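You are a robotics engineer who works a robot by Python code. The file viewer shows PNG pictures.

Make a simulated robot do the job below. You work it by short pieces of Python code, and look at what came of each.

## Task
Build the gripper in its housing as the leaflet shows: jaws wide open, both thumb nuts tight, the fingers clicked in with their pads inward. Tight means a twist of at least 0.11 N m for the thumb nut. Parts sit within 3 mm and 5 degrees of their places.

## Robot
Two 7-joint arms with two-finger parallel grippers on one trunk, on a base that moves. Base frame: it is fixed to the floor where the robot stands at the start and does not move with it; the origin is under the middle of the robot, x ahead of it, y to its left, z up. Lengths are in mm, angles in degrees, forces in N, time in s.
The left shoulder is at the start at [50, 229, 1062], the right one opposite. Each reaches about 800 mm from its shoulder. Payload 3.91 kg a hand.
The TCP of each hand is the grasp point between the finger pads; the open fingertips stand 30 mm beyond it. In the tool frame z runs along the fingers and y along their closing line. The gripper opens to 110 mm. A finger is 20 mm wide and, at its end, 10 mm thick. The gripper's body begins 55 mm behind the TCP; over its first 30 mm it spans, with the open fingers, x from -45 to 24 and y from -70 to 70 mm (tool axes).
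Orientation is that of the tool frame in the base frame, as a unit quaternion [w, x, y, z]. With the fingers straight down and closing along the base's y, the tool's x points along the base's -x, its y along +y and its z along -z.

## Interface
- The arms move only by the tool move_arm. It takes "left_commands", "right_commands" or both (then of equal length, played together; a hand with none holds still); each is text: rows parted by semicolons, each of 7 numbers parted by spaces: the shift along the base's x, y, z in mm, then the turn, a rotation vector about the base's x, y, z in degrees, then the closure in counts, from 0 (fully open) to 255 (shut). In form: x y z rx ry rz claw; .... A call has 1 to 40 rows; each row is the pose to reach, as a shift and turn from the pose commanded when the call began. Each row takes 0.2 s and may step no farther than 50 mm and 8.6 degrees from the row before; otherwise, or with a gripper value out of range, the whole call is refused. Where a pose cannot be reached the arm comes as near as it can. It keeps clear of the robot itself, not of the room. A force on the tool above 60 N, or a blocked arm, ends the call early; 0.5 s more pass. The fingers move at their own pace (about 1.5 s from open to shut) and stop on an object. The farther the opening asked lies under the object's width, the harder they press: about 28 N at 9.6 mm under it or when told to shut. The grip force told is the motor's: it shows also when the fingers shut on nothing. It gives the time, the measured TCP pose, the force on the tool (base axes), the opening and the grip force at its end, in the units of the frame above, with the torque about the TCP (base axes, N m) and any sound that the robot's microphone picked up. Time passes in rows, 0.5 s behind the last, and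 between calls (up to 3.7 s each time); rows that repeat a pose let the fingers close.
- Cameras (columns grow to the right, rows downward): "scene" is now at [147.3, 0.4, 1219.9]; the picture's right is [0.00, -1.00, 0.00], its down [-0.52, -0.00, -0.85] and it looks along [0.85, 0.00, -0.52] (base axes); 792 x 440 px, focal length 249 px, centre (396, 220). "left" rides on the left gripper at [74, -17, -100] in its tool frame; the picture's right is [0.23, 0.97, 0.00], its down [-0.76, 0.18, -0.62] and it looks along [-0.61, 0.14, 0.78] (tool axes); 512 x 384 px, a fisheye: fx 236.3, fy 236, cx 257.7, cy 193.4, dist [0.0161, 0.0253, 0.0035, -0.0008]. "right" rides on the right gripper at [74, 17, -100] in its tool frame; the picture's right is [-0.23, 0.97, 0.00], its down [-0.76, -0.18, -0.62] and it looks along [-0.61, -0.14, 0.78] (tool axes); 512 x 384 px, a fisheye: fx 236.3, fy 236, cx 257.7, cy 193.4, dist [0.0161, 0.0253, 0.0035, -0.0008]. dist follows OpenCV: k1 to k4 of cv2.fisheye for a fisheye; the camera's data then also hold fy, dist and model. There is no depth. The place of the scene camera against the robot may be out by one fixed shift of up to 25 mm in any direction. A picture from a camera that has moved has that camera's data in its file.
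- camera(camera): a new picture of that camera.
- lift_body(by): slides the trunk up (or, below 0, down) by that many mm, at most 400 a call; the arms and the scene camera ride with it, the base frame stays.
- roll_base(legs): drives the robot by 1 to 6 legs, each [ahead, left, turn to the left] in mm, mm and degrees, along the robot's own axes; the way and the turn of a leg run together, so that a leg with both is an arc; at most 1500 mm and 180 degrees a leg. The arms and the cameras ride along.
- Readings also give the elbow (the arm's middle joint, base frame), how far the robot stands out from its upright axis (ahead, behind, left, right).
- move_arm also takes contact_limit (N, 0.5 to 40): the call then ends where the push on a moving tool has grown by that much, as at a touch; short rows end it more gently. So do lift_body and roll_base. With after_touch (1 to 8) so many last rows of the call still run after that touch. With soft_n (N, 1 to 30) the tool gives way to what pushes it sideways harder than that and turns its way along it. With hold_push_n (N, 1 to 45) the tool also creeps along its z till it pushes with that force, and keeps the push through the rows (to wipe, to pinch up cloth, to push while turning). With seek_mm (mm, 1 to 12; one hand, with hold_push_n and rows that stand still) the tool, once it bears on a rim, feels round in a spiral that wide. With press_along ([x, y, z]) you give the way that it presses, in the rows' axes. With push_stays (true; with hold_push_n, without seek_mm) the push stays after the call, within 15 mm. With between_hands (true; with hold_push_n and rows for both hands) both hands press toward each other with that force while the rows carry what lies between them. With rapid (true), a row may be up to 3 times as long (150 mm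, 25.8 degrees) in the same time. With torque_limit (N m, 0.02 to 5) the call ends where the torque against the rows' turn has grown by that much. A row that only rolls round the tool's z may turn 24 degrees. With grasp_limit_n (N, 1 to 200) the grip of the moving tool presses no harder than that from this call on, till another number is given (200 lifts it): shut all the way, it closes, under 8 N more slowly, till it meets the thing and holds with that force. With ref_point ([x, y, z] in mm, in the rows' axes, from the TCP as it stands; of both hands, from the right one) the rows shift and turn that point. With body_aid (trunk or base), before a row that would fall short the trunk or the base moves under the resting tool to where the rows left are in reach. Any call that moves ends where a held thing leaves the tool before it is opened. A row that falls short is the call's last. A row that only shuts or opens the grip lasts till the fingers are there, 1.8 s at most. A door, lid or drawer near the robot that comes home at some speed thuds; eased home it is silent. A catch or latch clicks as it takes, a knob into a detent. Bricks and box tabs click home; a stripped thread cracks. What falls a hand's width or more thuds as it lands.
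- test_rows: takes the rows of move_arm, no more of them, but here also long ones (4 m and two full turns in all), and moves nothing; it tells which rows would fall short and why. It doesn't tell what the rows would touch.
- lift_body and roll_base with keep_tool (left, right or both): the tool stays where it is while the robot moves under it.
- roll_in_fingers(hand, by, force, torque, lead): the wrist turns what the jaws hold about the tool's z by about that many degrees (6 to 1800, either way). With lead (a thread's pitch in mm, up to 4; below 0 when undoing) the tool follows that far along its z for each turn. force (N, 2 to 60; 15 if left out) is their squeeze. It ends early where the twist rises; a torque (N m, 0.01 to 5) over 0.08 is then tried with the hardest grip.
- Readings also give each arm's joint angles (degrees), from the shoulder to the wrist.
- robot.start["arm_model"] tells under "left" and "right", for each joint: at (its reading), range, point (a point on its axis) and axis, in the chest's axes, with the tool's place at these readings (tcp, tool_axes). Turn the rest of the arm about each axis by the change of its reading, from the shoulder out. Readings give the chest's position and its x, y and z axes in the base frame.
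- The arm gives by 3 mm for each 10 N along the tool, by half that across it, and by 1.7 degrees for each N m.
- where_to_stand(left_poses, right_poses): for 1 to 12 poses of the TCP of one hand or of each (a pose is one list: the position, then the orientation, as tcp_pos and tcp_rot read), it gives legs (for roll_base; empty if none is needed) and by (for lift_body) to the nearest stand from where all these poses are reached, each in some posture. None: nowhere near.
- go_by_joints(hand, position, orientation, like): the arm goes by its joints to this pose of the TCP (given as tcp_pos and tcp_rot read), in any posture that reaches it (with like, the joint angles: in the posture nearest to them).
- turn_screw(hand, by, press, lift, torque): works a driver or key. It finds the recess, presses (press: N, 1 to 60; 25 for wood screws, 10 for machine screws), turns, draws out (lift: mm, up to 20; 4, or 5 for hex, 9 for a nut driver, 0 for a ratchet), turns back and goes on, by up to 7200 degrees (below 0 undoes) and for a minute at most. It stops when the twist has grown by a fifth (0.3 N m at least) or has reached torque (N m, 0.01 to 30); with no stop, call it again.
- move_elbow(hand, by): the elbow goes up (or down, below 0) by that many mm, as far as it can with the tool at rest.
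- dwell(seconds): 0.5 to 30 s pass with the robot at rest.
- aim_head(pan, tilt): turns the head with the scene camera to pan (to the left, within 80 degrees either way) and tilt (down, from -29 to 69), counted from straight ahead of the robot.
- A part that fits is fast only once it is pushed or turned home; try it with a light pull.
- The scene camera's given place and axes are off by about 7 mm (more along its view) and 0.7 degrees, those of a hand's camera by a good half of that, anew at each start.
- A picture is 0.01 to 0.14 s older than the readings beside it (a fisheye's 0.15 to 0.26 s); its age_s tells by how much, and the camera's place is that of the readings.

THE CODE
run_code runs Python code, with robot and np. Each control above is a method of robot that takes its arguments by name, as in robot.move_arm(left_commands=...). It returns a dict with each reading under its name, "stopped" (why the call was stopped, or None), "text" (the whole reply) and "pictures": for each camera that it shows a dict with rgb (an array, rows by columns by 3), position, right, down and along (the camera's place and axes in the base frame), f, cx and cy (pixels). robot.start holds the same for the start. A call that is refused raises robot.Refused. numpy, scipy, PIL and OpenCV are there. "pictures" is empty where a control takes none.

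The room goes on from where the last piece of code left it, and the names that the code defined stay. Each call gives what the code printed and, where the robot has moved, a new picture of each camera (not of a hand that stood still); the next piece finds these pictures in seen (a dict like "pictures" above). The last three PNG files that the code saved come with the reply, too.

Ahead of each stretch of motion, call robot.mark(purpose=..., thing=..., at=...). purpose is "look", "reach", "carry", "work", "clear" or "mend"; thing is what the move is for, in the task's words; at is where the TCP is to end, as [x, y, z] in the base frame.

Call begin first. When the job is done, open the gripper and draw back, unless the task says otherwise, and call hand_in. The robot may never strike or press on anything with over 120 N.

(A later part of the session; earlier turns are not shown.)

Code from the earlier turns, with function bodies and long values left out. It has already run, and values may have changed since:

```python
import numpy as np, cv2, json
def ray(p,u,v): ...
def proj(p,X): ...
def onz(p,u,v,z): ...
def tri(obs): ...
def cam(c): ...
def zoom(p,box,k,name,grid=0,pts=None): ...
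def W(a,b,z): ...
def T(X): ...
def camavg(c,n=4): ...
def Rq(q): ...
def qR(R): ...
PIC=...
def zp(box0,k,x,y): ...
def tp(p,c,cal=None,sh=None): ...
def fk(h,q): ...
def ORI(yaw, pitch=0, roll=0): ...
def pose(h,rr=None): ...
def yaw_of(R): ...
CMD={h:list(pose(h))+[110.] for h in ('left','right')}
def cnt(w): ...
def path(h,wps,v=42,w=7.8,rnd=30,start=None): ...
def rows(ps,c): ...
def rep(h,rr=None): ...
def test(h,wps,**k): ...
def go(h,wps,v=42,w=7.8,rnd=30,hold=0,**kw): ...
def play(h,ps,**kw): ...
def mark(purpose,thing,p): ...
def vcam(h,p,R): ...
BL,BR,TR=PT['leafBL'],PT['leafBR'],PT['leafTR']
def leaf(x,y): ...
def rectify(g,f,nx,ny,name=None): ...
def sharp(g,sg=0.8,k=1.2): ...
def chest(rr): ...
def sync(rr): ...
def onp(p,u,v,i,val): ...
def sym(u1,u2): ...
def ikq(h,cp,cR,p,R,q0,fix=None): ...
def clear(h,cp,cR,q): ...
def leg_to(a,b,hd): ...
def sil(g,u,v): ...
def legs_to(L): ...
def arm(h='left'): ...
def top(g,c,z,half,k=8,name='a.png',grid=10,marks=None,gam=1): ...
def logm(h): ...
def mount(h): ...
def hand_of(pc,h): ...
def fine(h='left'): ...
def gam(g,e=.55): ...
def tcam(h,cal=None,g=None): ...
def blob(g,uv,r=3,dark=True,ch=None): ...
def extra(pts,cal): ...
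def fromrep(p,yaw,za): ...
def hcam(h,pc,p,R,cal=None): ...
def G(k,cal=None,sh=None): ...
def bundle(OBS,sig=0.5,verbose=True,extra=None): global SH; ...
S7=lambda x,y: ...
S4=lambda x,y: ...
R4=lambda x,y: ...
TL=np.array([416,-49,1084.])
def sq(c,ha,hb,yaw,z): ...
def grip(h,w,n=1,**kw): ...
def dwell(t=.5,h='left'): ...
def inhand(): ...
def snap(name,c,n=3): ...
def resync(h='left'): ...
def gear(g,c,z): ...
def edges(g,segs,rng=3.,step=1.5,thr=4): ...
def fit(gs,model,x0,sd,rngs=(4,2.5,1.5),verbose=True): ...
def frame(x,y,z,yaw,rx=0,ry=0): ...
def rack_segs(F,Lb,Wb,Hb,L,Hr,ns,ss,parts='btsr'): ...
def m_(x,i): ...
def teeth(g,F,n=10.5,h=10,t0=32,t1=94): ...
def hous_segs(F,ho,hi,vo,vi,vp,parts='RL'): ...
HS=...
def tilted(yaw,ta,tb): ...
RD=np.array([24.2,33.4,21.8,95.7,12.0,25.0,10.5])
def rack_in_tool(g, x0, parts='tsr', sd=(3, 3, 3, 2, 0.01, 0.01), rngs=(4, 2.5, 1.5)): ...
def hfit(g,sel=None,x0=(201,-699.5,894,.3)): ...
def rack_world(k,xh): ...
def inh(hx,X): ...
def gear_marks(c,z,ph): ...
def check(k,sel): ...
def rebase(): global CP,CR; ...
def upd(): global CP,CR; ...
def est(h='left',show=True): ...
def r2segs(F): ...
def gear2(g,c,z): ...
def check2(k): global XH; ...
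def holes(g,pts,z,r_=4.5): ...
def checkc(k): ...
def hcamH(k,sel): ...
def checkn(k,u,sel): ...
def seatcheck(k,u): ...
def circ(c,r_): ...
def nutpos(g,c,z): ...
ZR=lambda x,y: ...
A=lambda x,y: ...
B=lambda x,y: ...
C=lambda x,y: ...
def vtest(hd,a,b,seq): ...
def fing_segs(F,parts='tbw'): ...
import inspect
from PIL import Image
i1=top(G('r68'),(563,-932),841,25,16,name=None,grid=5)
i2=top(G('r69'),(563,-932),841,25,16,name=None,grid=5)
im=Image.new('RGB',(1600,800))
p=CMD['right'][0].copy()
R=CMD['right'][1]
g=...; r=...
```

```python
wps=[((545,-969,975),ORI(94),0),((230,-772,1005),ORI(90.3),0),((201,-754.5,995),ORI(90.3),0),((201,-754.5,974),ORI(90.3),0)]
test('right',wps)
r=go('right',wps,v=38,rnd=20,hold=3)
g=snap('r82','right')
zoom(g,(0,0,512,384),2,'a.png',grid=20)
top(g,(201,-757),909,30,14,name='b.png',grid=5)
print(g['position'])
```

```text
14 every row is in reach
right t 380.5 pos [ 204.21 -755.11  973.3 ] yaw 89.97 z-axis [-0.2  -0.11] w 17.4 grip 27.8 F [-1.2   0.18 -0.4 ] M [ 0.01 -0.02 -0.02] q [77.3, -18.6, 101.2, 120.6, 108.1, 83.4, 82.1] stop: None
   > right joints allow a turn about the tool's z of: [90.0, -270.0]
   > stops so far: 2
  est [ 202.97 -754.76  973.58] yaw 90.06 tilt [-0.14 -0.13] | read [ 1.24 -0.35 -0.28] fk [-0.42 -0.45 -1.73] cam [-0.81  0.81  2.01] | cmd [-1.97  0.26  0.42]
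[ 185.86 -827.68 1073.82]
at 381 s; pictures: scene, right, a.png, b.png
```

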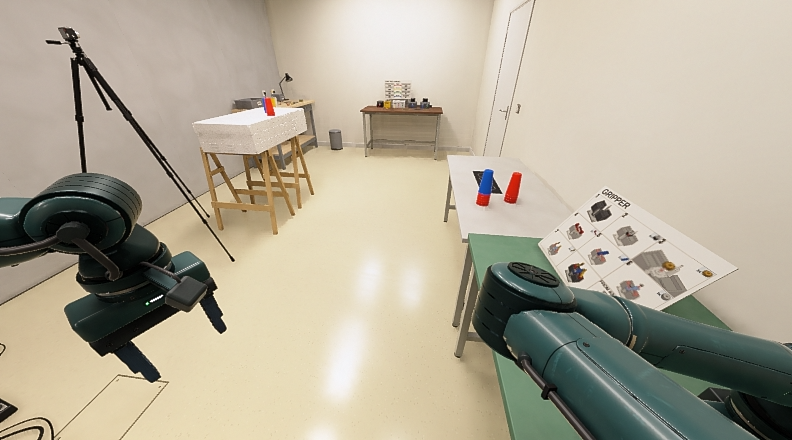

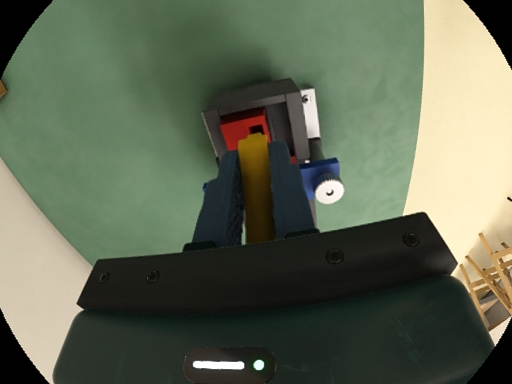

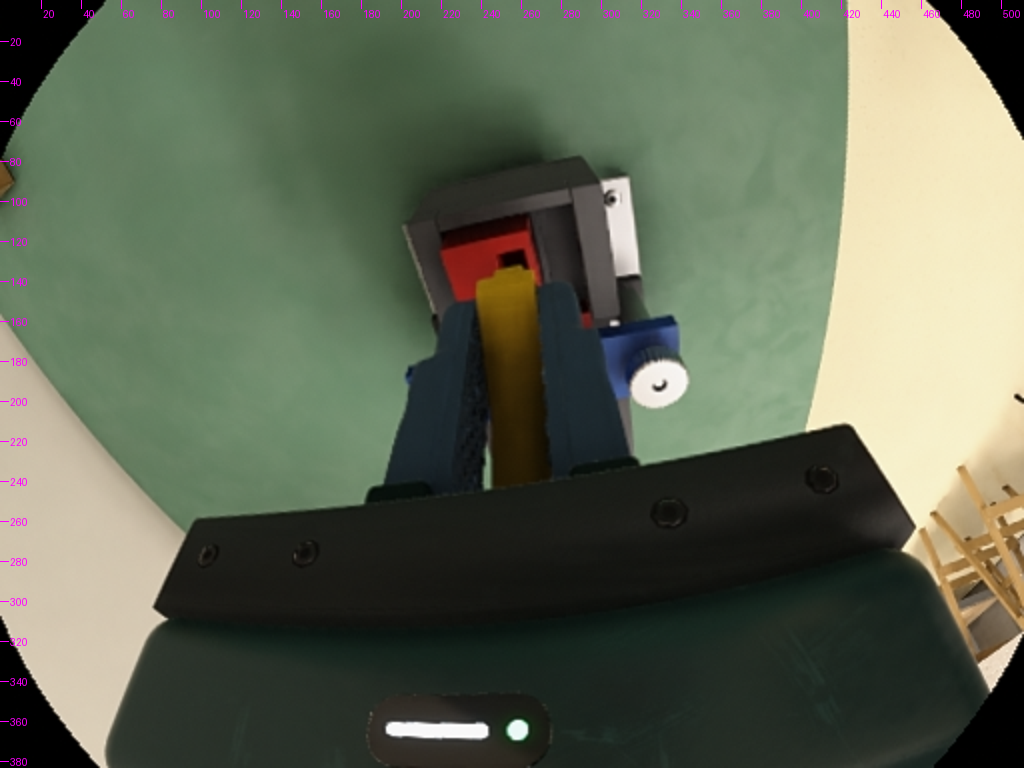

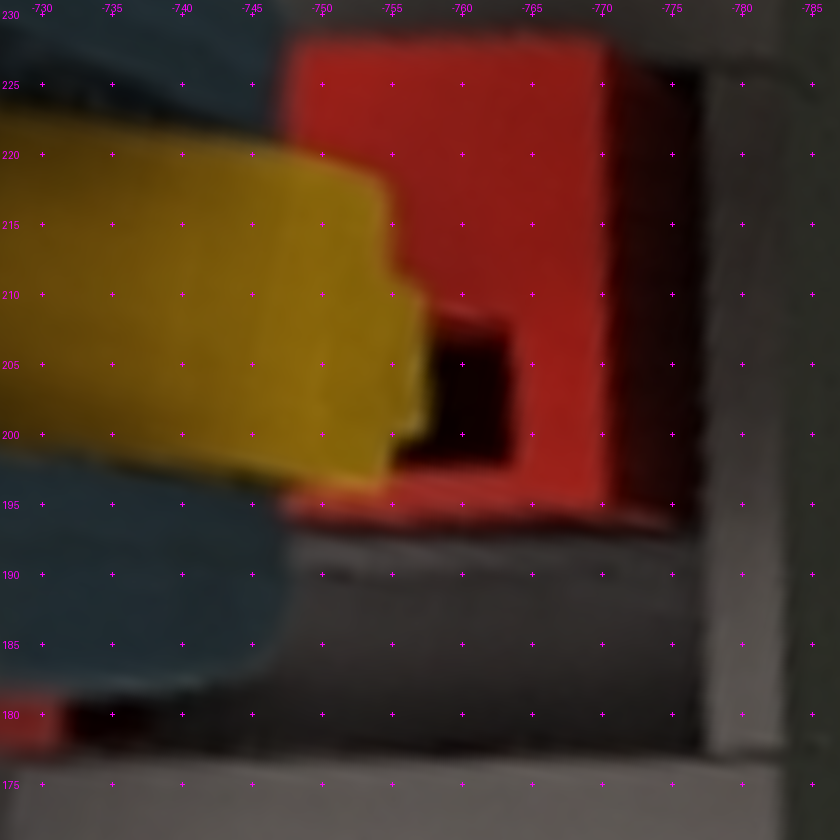

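```python
p=CMD['right'][0].copy()
go('right',[(p+np.array([0.9,0.2,-10.5]),None,None)],v=6,hold=3,contact_limit=6)
g=snap('r83','right')
top(g,(202,-757),909,20,22,name='b.png',grid=5,gam=.8)
zoom(g,(200,90,300,170),10,'a.png',grid=10)
print(g['position'])
```

```text
right t 382.1 pos [ 204.26 -754.67  964.1 ] yaw 90.07 z-axis [-0.2  -0.11] w 17.4 grip 27.9 F [ 0.25 -0.16  0.1 ] M [-0.01  0.01  0.01] q [76.3, -18.4, 102.3, 119.6, 109.5, 82.5, 82.4] stop: None
   > right joints allow a turn about the tool's z of: [90.0, -270.0]
   > stops so far: 2
  est [ 203.69 -754.1   963.65] yaw 90.08 tilt [-0.14 -0.16] | read [ 0.56 -0.57  0.45] fk [-0.86 -0.58 -2.64] cam [0.3  1.15 2.19] | cmd [-1.79 -0.2  -0.15]
[ 186.61 -826.96 1063.94]
at 382 s; pictures: scene, right, b.png, a.png
```

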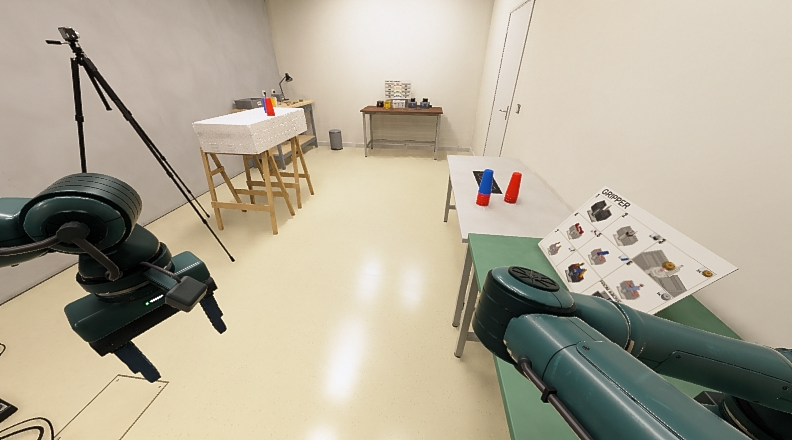

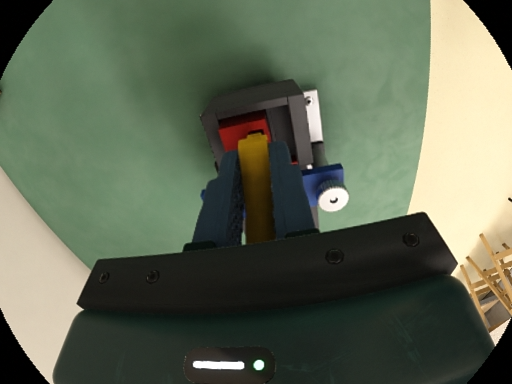

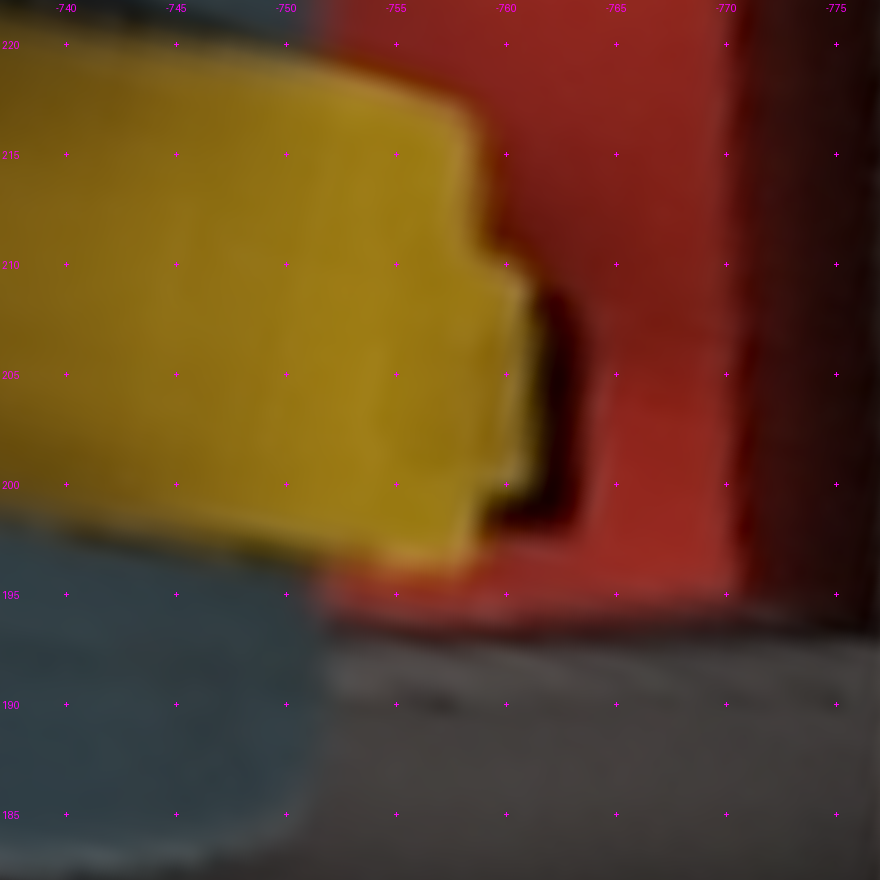

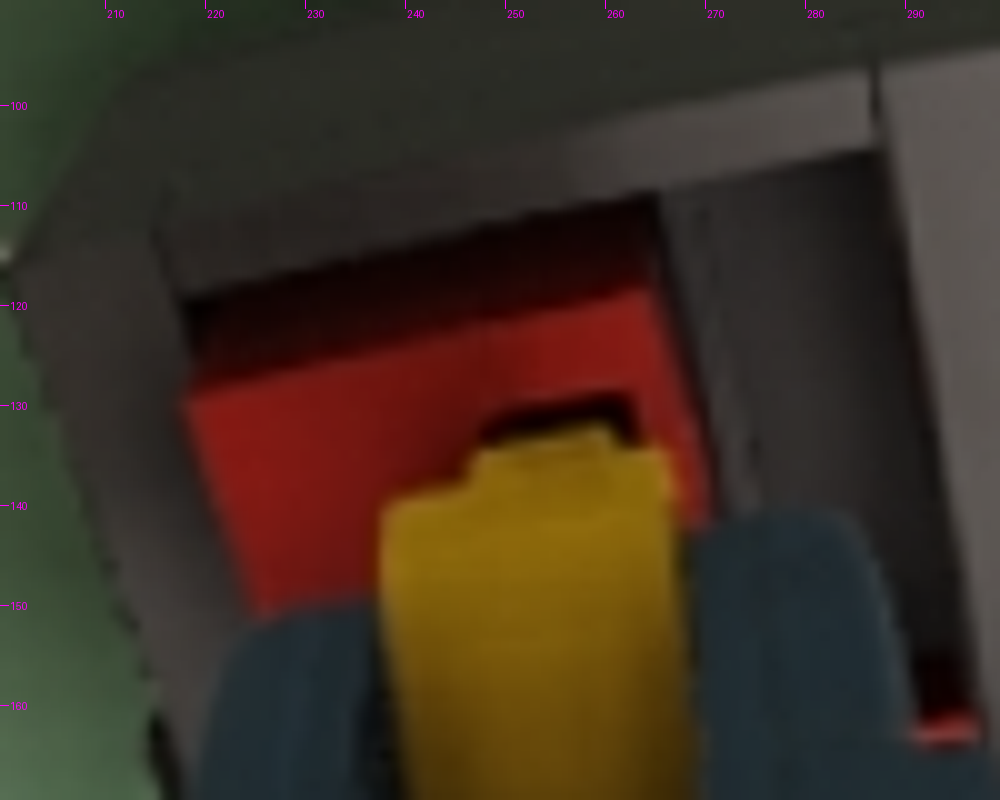

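```python
p=CMD['right'][0].copy(); R=CMD['right'][1]
d=np.array([-0.8,-0.2,0])
ps=[(p+d*0.7,R,0),(p+d+[0,0,-0.7],R,0)]+[(p+d+[0,0,-z],R,0) for z in (2,3.5,5,6.5,8,9.5)]+[(p+d+[0,0,-9.5],R,0)]*2
r=play('right',ps,contact_limit=5)
g=snap('r84','right')
top(g,(202,-757),909,20,22,name='b.png',grid=5,gam=.8)
zoom(g,(200,90,300,170),10,'a.png',grid=10)
```

```text
right t 384.3 pos [ 200.93 -754.66  954.5 ] yaw 90.07 z-axis [-0.2  -0.11] w 17.4 grip 28.1 F [-0.11 -0.17 -0.6 ] M [ 0.   -0.01  0.01] q [75.5, -18.7, 103.2, 119.1, 110.7, 81.7, 82.8] stop: None
   > right joints allow a turn about the tool's z of: [90.0, -270.0]
   > stops so far: 2
  est [ 201.07 -754.15  954.54] yaw 90.08 tilt [-0.15 -0.16] | read [-0.14 -0.52 -0.04] fk [-0.22 -0.43 -2.18] cam [0.36 0.95 2.22] | cmd [ 0.03 -0.35 -0.54]
at 384 s; pictures: scene, right, b.png, a.png
```

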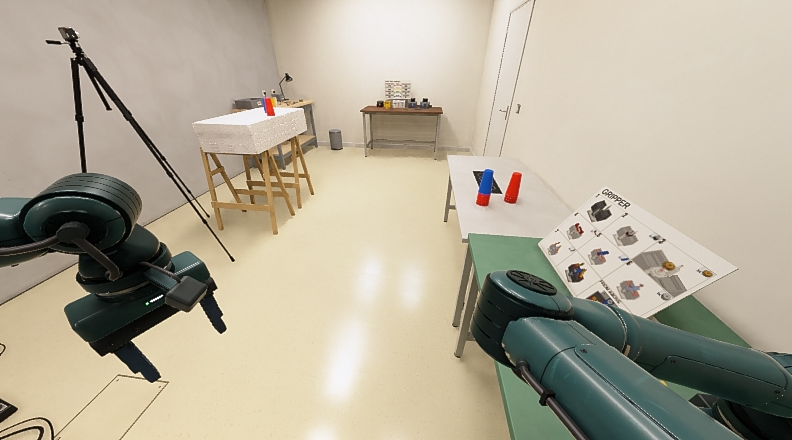

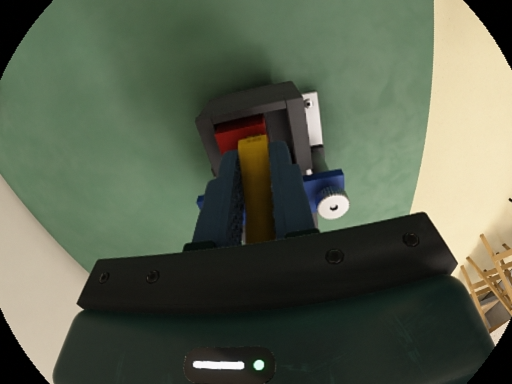

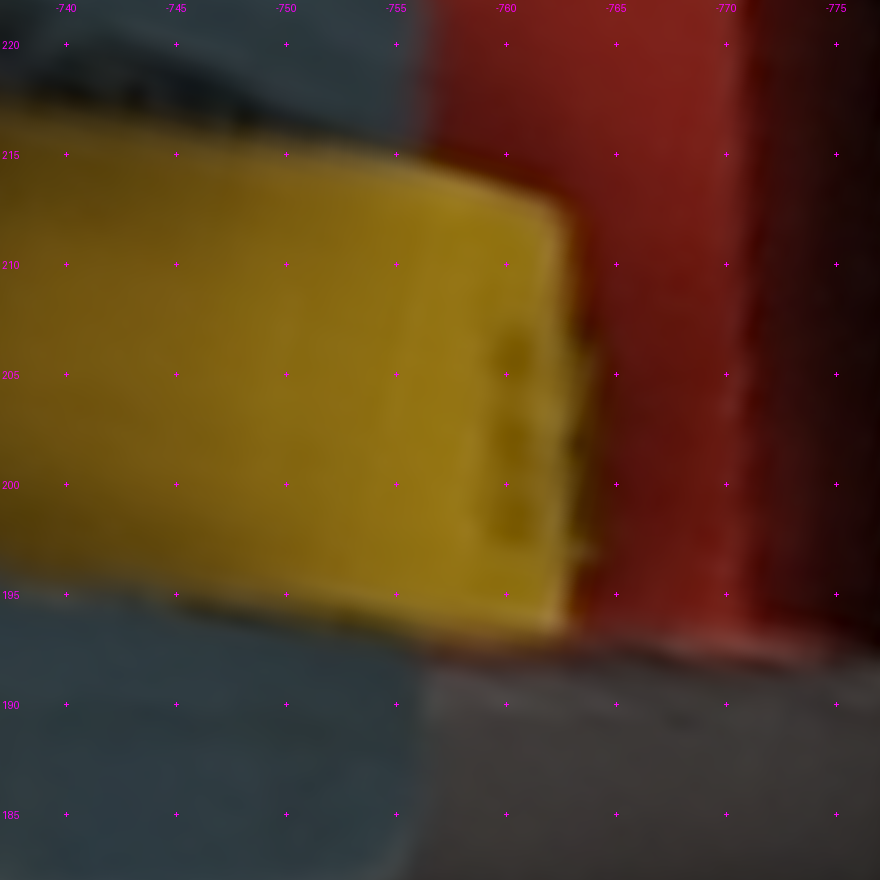

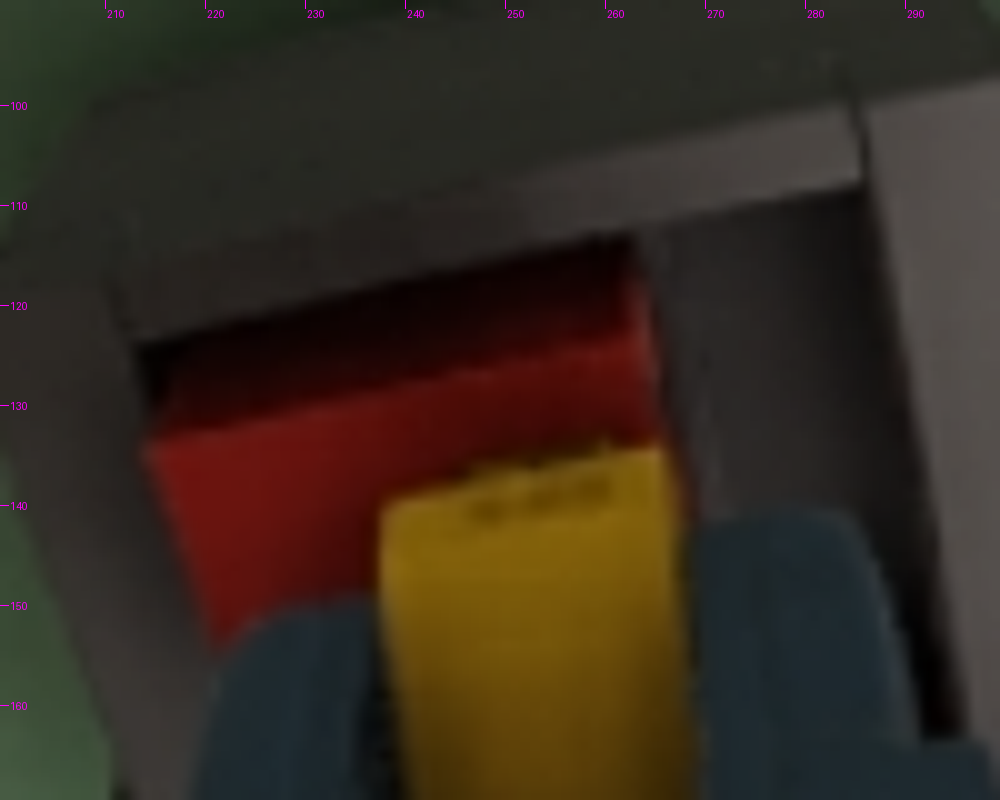

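```python
mark('work','finger',(201.4,-754.5,945.7))
p=CMD['right'][0].copy(); R=CMD['right'][1]
d=np.array([0.4,0,0])
ps=[(p+d+[0,0,-z],R,0) for z in (1.5,3,4.5,5.5,6.5,7.5,8.5,9.5,10.5,11.5,12.5,13.5,14.5)]
ps+=[ps[-1]]*2
r=play('right',ps,contact_limit=20)
g=snap('r85','right')
top(g,(202,-757),909,30,14,name='b.png',grid=5,gam=.8)
zoom(g,(200,90,300,170),10,'a.png',grid=10)
```

```text
right t 387.5 pos [ 200.74 -755.14  946.4 ] yaw 89.97 z-axis [0.04 0.41] w 17.4 grip 28.1 F [-0.61 -1.51 15.  ] M [ 0.14  0.01 -0.01] q [74.6, -18.5, 104.1, 118.4, 112.5, 80.9, 82.7] stop: None
   > right joints allow a turn about the tool's z of: [90.0, -280.0]
   > heard: snap
   > stops so far: 2
  est [ 201.29 -754.06  945.81] yaw 90.06 tilt [0.06 0.37] | read [-0.55 -1.07  0.59] fk [ 0.3   0.3  -2.39] cam [0.25 0.77 1.79] | cmd [ 0.21 -0.44 -6.31]
at 388 s; pictures: scene, right, b.png, a.png
```

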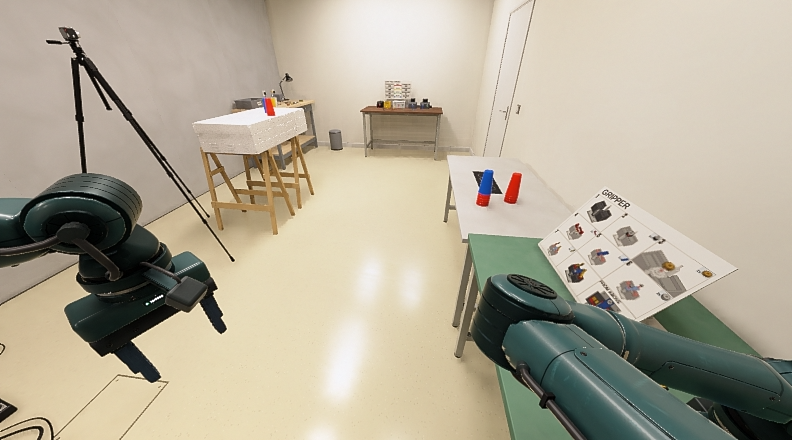

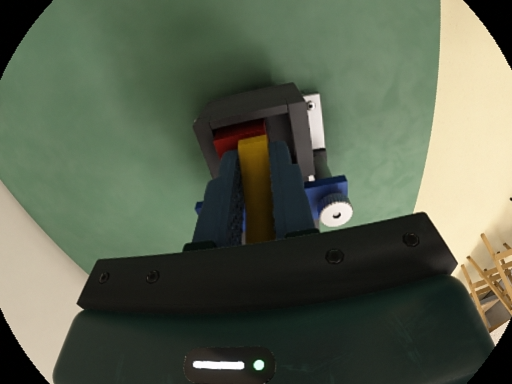

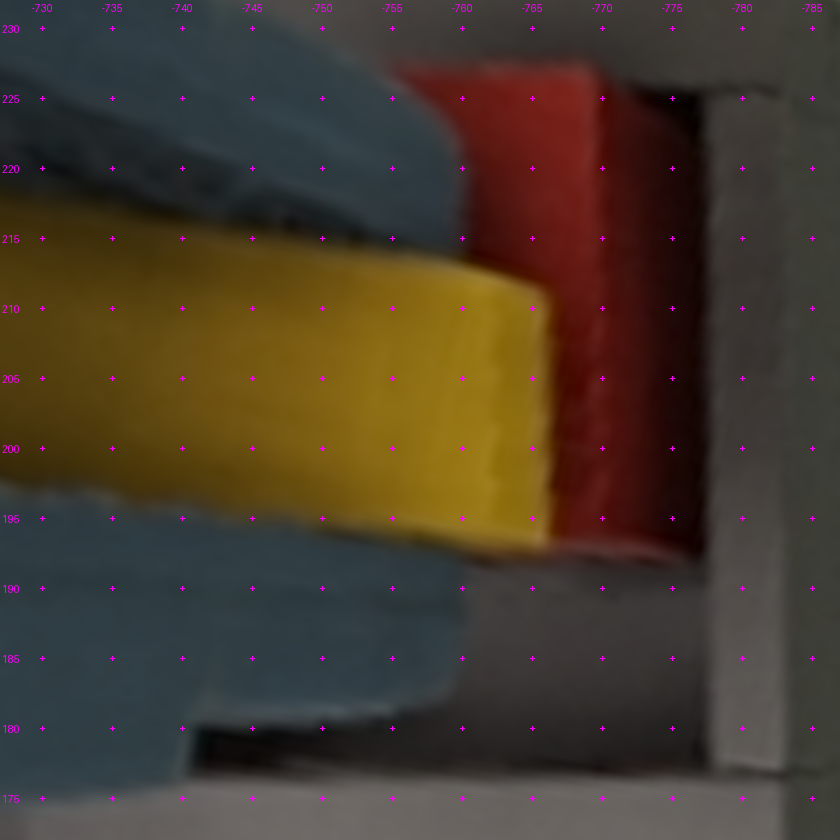

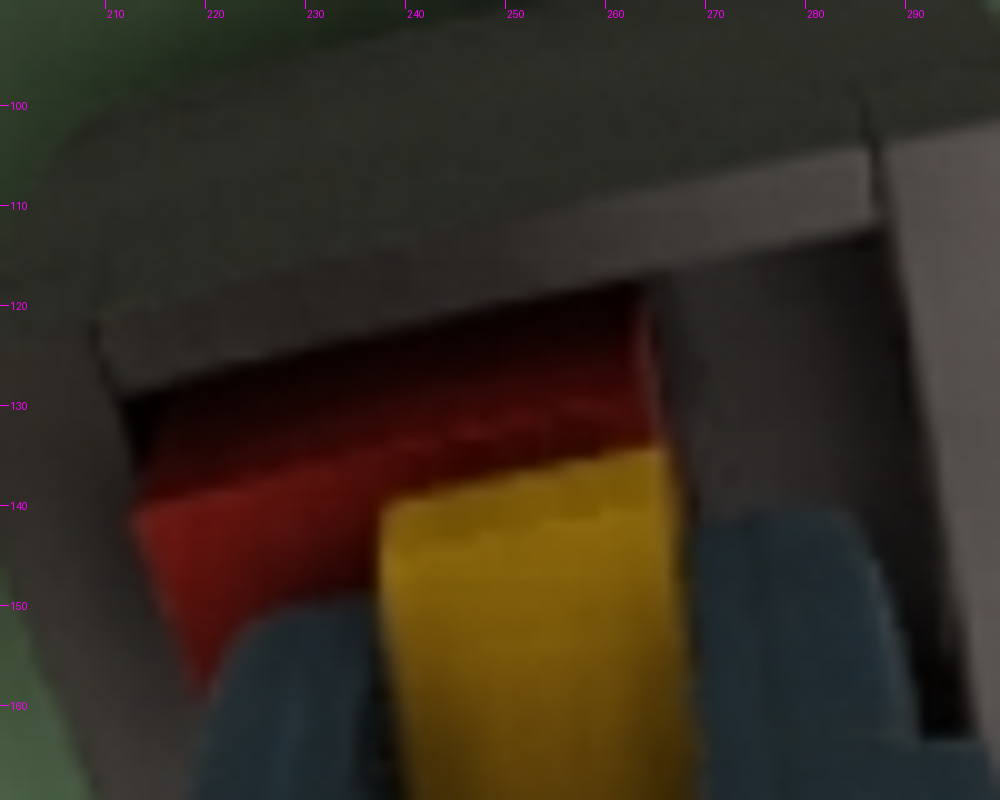

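```python
mark('work','finger',(201.4,-754.8,947.5))
p=CMD['right'][0].copy(); R=CMD['right'][1]
ps=[(p+[0,-0.3,z],R,0) for z in (3,5.5,7,8.3)]
ps+=[ps[-1]]*3
r=play('right',ps)
g=snap('r86','right')
top(g,(202,-757),909,30,14,name='b.png',grid=5,gam=.8)
zoom(g,(200,90,300,170),10,'a.png',grid=10)
print(RD)
```

```text
right t 389.0 pos [ 201.34 -754.57  946.4 ] yaw 90.23 z-axis [-0.21  0.15] w 17.4 grip 28.2 F [-0.25 -0.2  -3.6 ] M [0.25 0.02 0.  ] q [74.4, -18.6, 103.2, 118.8, 112.1, 82.0, 82.8] stop: None
   > right joints allow a turn about the tool's z of: [90.0, -270.0]
   > stops so far: 2
  est [ 201.4  -754.13  947.28] yaw 90.13 tilt [-0.21  0.17] | read [-0.06 -0.45 -0.88] fk [-0.11 -0.63  0.11] cam [0.17 1.08 0.78] | cmd [ 0.1  -0.67  0.52]
[24.2 33.4 21.8 95.7 12.  25.  10.5]
at 389 s; pictures: scene, b.png, a.png
```

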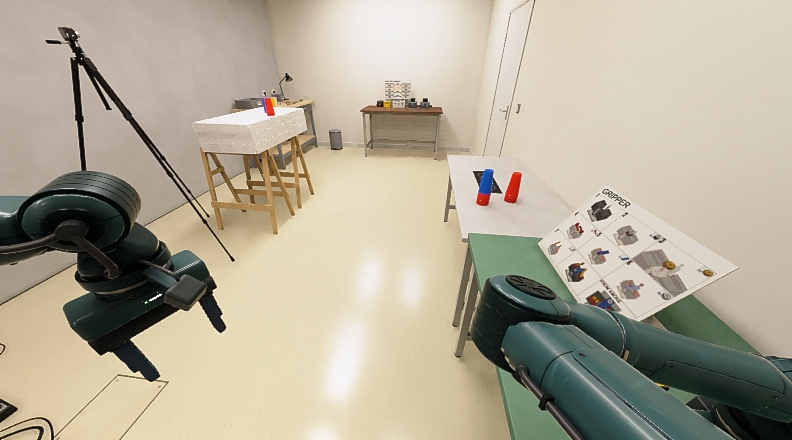

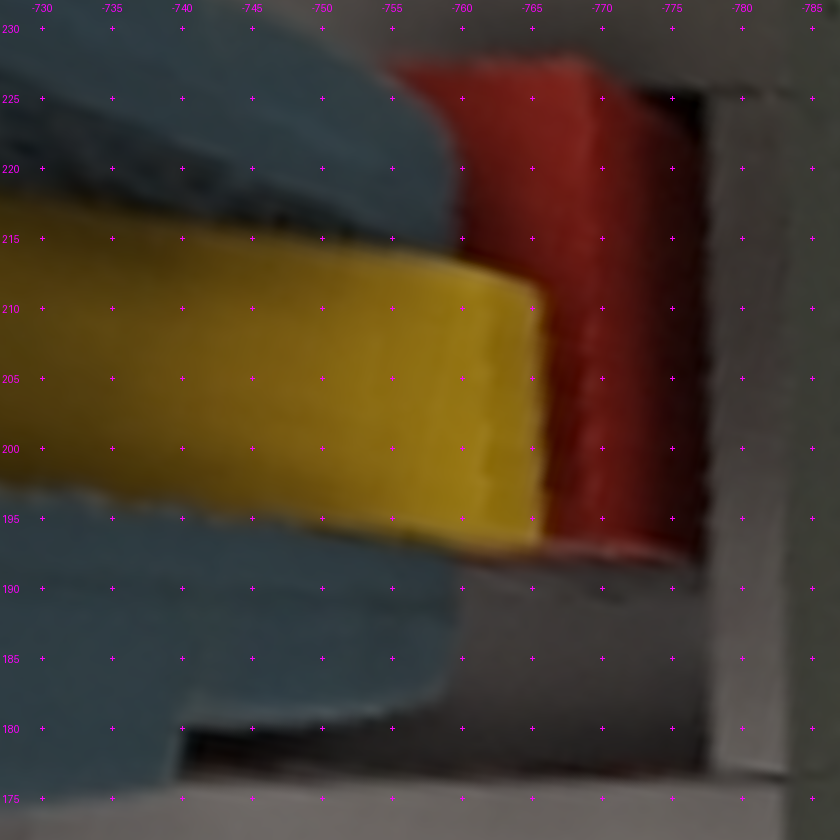

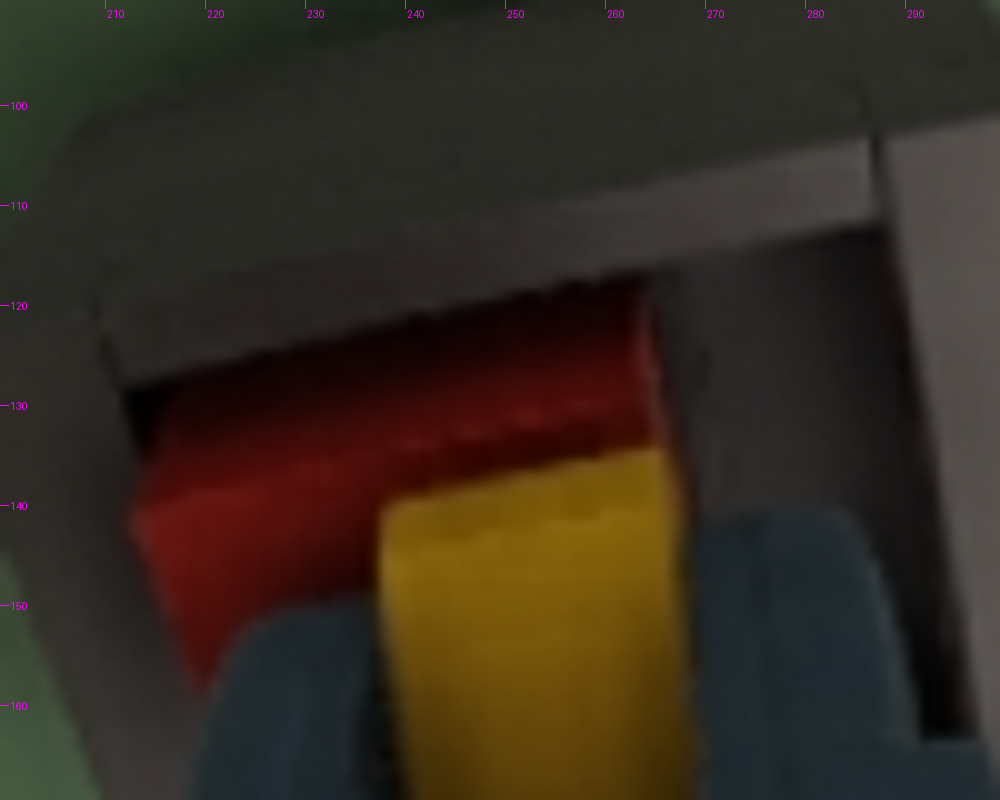

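```python
print(list(PIC.keys()))
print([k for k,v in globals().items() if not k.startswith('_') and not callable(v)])
import glob; print(glob.glob('*.png'))
for n,sel in (('r72',range(8,16)),('r75',range(8,16)),('r77',range(8,16)),('r82',range(8)),('r85',range(8)),('r86',range(8))):
    try:
        x,S=hfit(G(n),list(sel),(201,-700.5,898.7,.3))
    except Exception as e: print(n,e)
print(HS); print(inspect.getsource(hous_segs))
```

```text
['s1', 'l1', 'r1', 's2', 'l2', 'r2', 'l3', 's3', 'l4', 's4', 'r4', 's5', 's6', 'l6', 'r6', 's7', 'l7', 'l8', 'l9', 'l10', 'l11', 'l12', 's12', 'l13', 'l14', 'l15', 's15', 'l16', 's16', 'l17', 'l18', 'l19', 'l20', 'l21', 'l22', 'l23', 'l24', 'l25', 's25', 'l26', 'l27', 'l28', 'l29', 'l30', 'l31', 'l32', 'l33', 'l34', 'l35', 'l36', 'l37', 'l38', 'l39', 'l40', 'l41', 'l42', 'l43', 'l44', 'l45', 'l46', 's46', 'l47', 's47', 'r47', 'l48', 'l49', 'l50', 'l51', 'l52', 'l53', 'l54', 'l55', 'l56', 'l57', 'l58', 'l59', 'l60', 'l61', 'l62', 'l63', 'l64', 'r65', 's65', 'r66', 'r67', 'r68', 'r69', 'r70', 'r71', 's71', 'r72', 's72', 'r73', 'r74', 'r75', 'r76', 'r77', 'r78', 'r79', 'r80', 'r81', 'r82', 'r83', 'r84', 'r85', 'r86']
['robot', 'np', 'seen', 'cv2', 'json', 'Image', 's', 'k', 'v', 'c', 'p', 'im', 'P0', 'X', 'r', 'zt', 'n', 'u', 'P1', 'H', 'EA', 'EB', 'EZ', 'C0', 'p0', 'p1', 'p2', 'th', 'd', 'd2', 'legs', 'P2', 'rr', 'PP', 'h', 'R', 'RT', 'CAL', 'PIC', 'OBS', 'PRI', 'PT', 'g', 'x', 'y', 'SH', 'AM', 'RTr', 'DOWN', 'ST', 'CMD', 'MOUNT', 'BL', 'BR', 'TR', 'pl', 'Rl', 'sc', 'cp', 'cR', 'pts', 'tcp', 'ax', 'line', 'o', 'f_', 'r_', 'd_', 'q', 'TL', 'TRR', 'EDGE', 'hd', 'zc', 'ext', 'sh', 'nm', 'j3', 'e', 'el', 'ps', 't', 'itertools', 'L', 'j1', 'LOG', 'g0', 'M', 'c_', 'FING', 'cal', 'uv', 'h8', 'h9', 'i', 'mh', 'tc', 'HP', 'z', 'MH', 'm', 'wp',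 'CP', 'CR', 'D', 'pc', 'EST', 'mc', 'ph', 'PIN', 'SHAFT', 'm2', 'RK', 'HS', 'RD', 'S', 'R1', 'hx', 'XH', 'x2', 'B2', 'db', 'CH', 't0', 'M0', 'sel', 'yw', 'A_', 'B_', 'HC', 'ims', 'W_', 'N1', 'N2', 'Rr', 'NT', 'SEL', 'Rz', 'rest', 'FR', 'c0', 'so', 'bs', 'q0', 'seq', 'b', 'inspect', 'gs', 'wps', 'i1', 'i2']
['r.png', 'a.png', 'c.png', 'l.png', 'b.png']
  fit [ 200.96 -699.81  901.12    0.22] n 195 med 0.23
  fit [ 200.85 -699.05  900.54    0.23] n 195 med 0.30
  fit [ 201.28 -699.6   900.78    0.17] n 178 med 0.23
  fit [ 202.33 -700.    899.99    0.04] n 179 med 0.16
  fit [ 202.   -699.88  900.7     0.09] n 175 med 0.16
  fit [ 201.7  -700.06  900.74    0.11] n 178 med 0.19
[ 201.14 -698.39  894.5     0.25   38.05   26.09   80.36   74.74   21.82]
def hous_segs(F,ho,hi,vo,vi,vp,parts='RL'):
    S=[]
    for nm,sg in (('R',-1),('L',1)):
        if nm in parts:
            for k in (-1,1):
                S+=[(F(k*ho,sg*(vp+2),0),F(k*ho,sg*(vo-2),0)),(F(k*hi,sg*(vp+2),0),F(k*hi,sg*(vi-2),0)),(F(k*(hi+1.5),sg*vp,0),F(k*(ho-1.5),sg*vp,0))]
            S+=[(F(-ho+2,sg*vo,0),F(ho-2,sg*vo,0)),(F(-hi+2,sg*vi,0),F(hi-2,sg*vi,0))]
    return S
at 389 s; pictures: none, as the robot has not moved
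```

```python
names=['s1','s2','s3','s4','s5','s6','s7','s12','s15','s16','s25','s46','s47','s65','l4','l6']
im=Image.new('RGB',(396*4,220*4))
from PIL import ImageDraw
for i,n in enumerate(names):
    a=Image.fromarray(np.clip(G(n)['rgb'],0,255).astype(np.uint8)).resize((396,220)); ImageDraw.Draw(a).text((3,3),n,fill=(255,0,0)); im.paste(a,(396*(i%4),220*(i//4)))
im.save('a.png'); print(BL,BR,TR,TL)
```

```text
[267.57 -56.62 822.26] [ 284.37 -476.38  824.45] [ 434.93 -469.37 1084.6 ] [ 416.  -49. 1084.]
at 389 s; pictures: a.png
```

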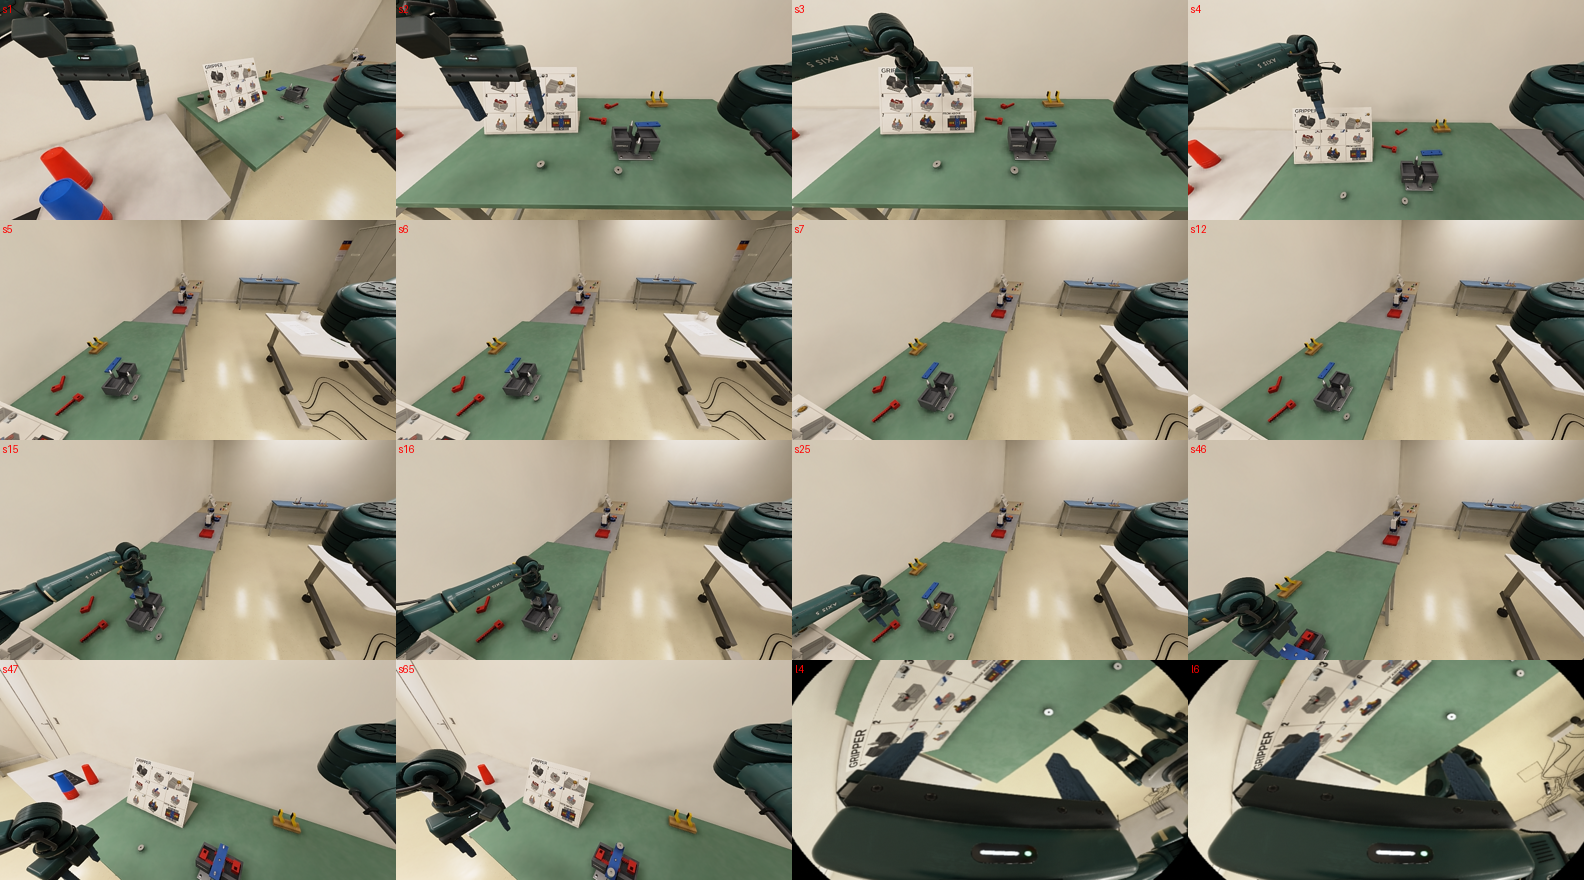

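```python
bl,br,tr,tl=[np.array(x,float) for x in (BL,BR,TR,TL)]
def LP(x,y): return (tl*(1-x)+tr*x)*(1-y)+(bl*(1-x)+br*x)*y
c0_=LP(.83,.86)
res=[]
for n in PIC:
    g_=G(n)
    try:
        u=proj(g_,np.array([LP(.7,.75),LP(.97,.75),LP(.97,.97),LP(.7,.97)]))
    except Exception as e: continue
    Hh,Ww=g_['rgb'].shape[:2]
    if (c0_-g_['position'])@g_['along']>0 and (u>0).all() and (u[:,0]<Ww).all() and (u[:,1]<Hh).all():
        res.append((np.linalg.norm(u[0]-u[1]),np.linalg.norm(u[1]-u[2]),n))
res.sort(reverse=True); print(res[:12])
im=Image.new('RGB',(1600,1200))
for i,(a_,b_,n) in enumerate(res[:9]):
    a=rectify(G(n),lambda x,y:LP(.64+.36*x,.68+.34*y),530,400)
    a=Image.fromarray(np.clip(a,0,255).astype(np.uint8)); ImageDraw.Draw(a).text((3,3),n,fill=(255,0,0)); im.paste(a,(533*(i%3),400*(i//3)))
im.save('a.png')
```

```text
[(np.float64(109.4065023860359), np.float64(58.42127669607256), 'l50'), (np.float64(109.19760928159906), np.float64(58.34430904458175), 'l49'), (np.float64(102.98725362321315), np.float64(55.38222177087888), 'l48'), (np.float64(79.94864923223518), np.float64(36.773470818669736), 'l21'), (np.float64(79.63579086989716), np.float64(36.59038568451103), 'l20'), (np.float64(74.959747763554), np.float64(47.67864615206418), 'l27'), (np.float64(74.27700964517797), np.float64(41.45682256971689), 'l25'), (np.float64(72.10753023451521), np.float64(29.657528830502727), 'l19'), (np.float64(65.01726881715832), np.float64(12.96380459603144), 'l7'), (np.float64(61.873143978107706), np.float64(34.04510307728212), 'l47'), (np.float64(59.1445261394354), np.float64(27.745001755244488), 'l9'), (np.float64(57.99538155892311), np.float64(31.91244399332494), 'l2')]
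at 389 s; pictures: a.png
```

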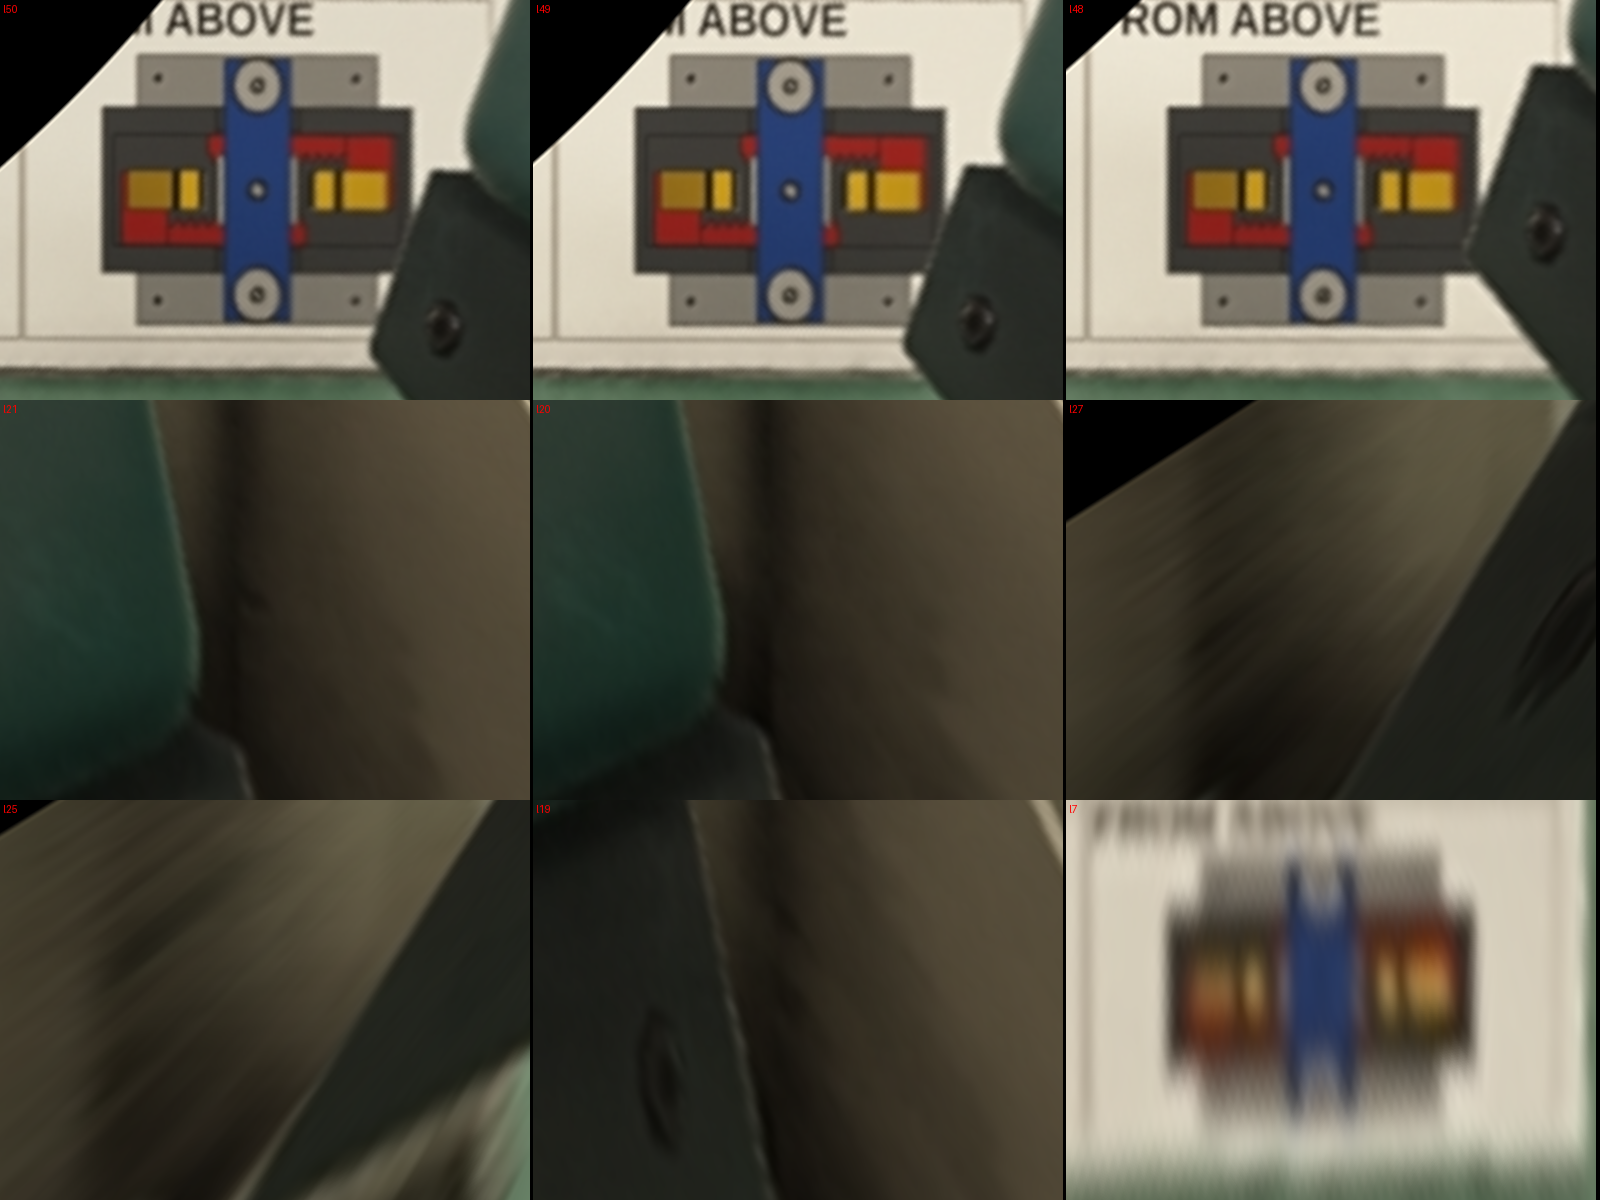

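```python
p=CMD['right'][0].copy(); R=CMD['right'][1]
mark('clear','finger',(201.5,-755,1060))
r=play('right',[(p+[0,-0.2,-2],R,0),(p+[0,-0.2,-2],R,42)])
if r['right_gripper_width']>36:
    r=go('right',[((201.5,-755,1060),R,60)],v=35,hold=3)
g=snap('r87','right')
zoom(g,(0,0,512,384),2,'a.png',grid=20)
zoom(g,(180,50,340,210),6,'b.png',grid=10)
top(g,(201,-701),909,(70,95),7,name='c.png',grid=10,gam=.8)
```

```text
right t 389.9 pos [ 202.13 -755.56  944.3 ] yaw 90.23 z-axis [-0.16  0.05] w 41.4 grip 0.1 F [ 0.71 -0.93 -0.4 ] M [ 0.02 -0.01 -0.01] q [74.2, -18.7, 103.3, 118.6, 112.2, 81.7, 83.0] stop: None
   > right joints allow a turn about the tool's z of: [90.0, -280.0]
   > stops so far: 2
right t 391.8 pos [ 200.93 -756.33 1059.9 ] yaw 90.33 z-axis [0.09 0.31] w 58.5 grip 0.0 F [ 0.52  0.26 -1.1 ] M [ 0.01  0.   -0.02] q [85.2, -19.4, 90.5, 125.1, 95.0, 90.9, 80.6] stop: None
   > right joints allow a turn about the tool's z of: [90.0, -250.0]
   > stops so far: 2
  est [ 200.61 -755.32 1061.09] yaw 90.21 tilt [0.05 0.19] | read [ 0.32 -1.01 -1.19] fk [-0.02 -0.45 -0.59] cam [-0.3   1.47  1.78] | cmd [ 0.89  0.32 -1.09]
at 392 s; pictures: scene, right, a.png, b.png, c.png
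```

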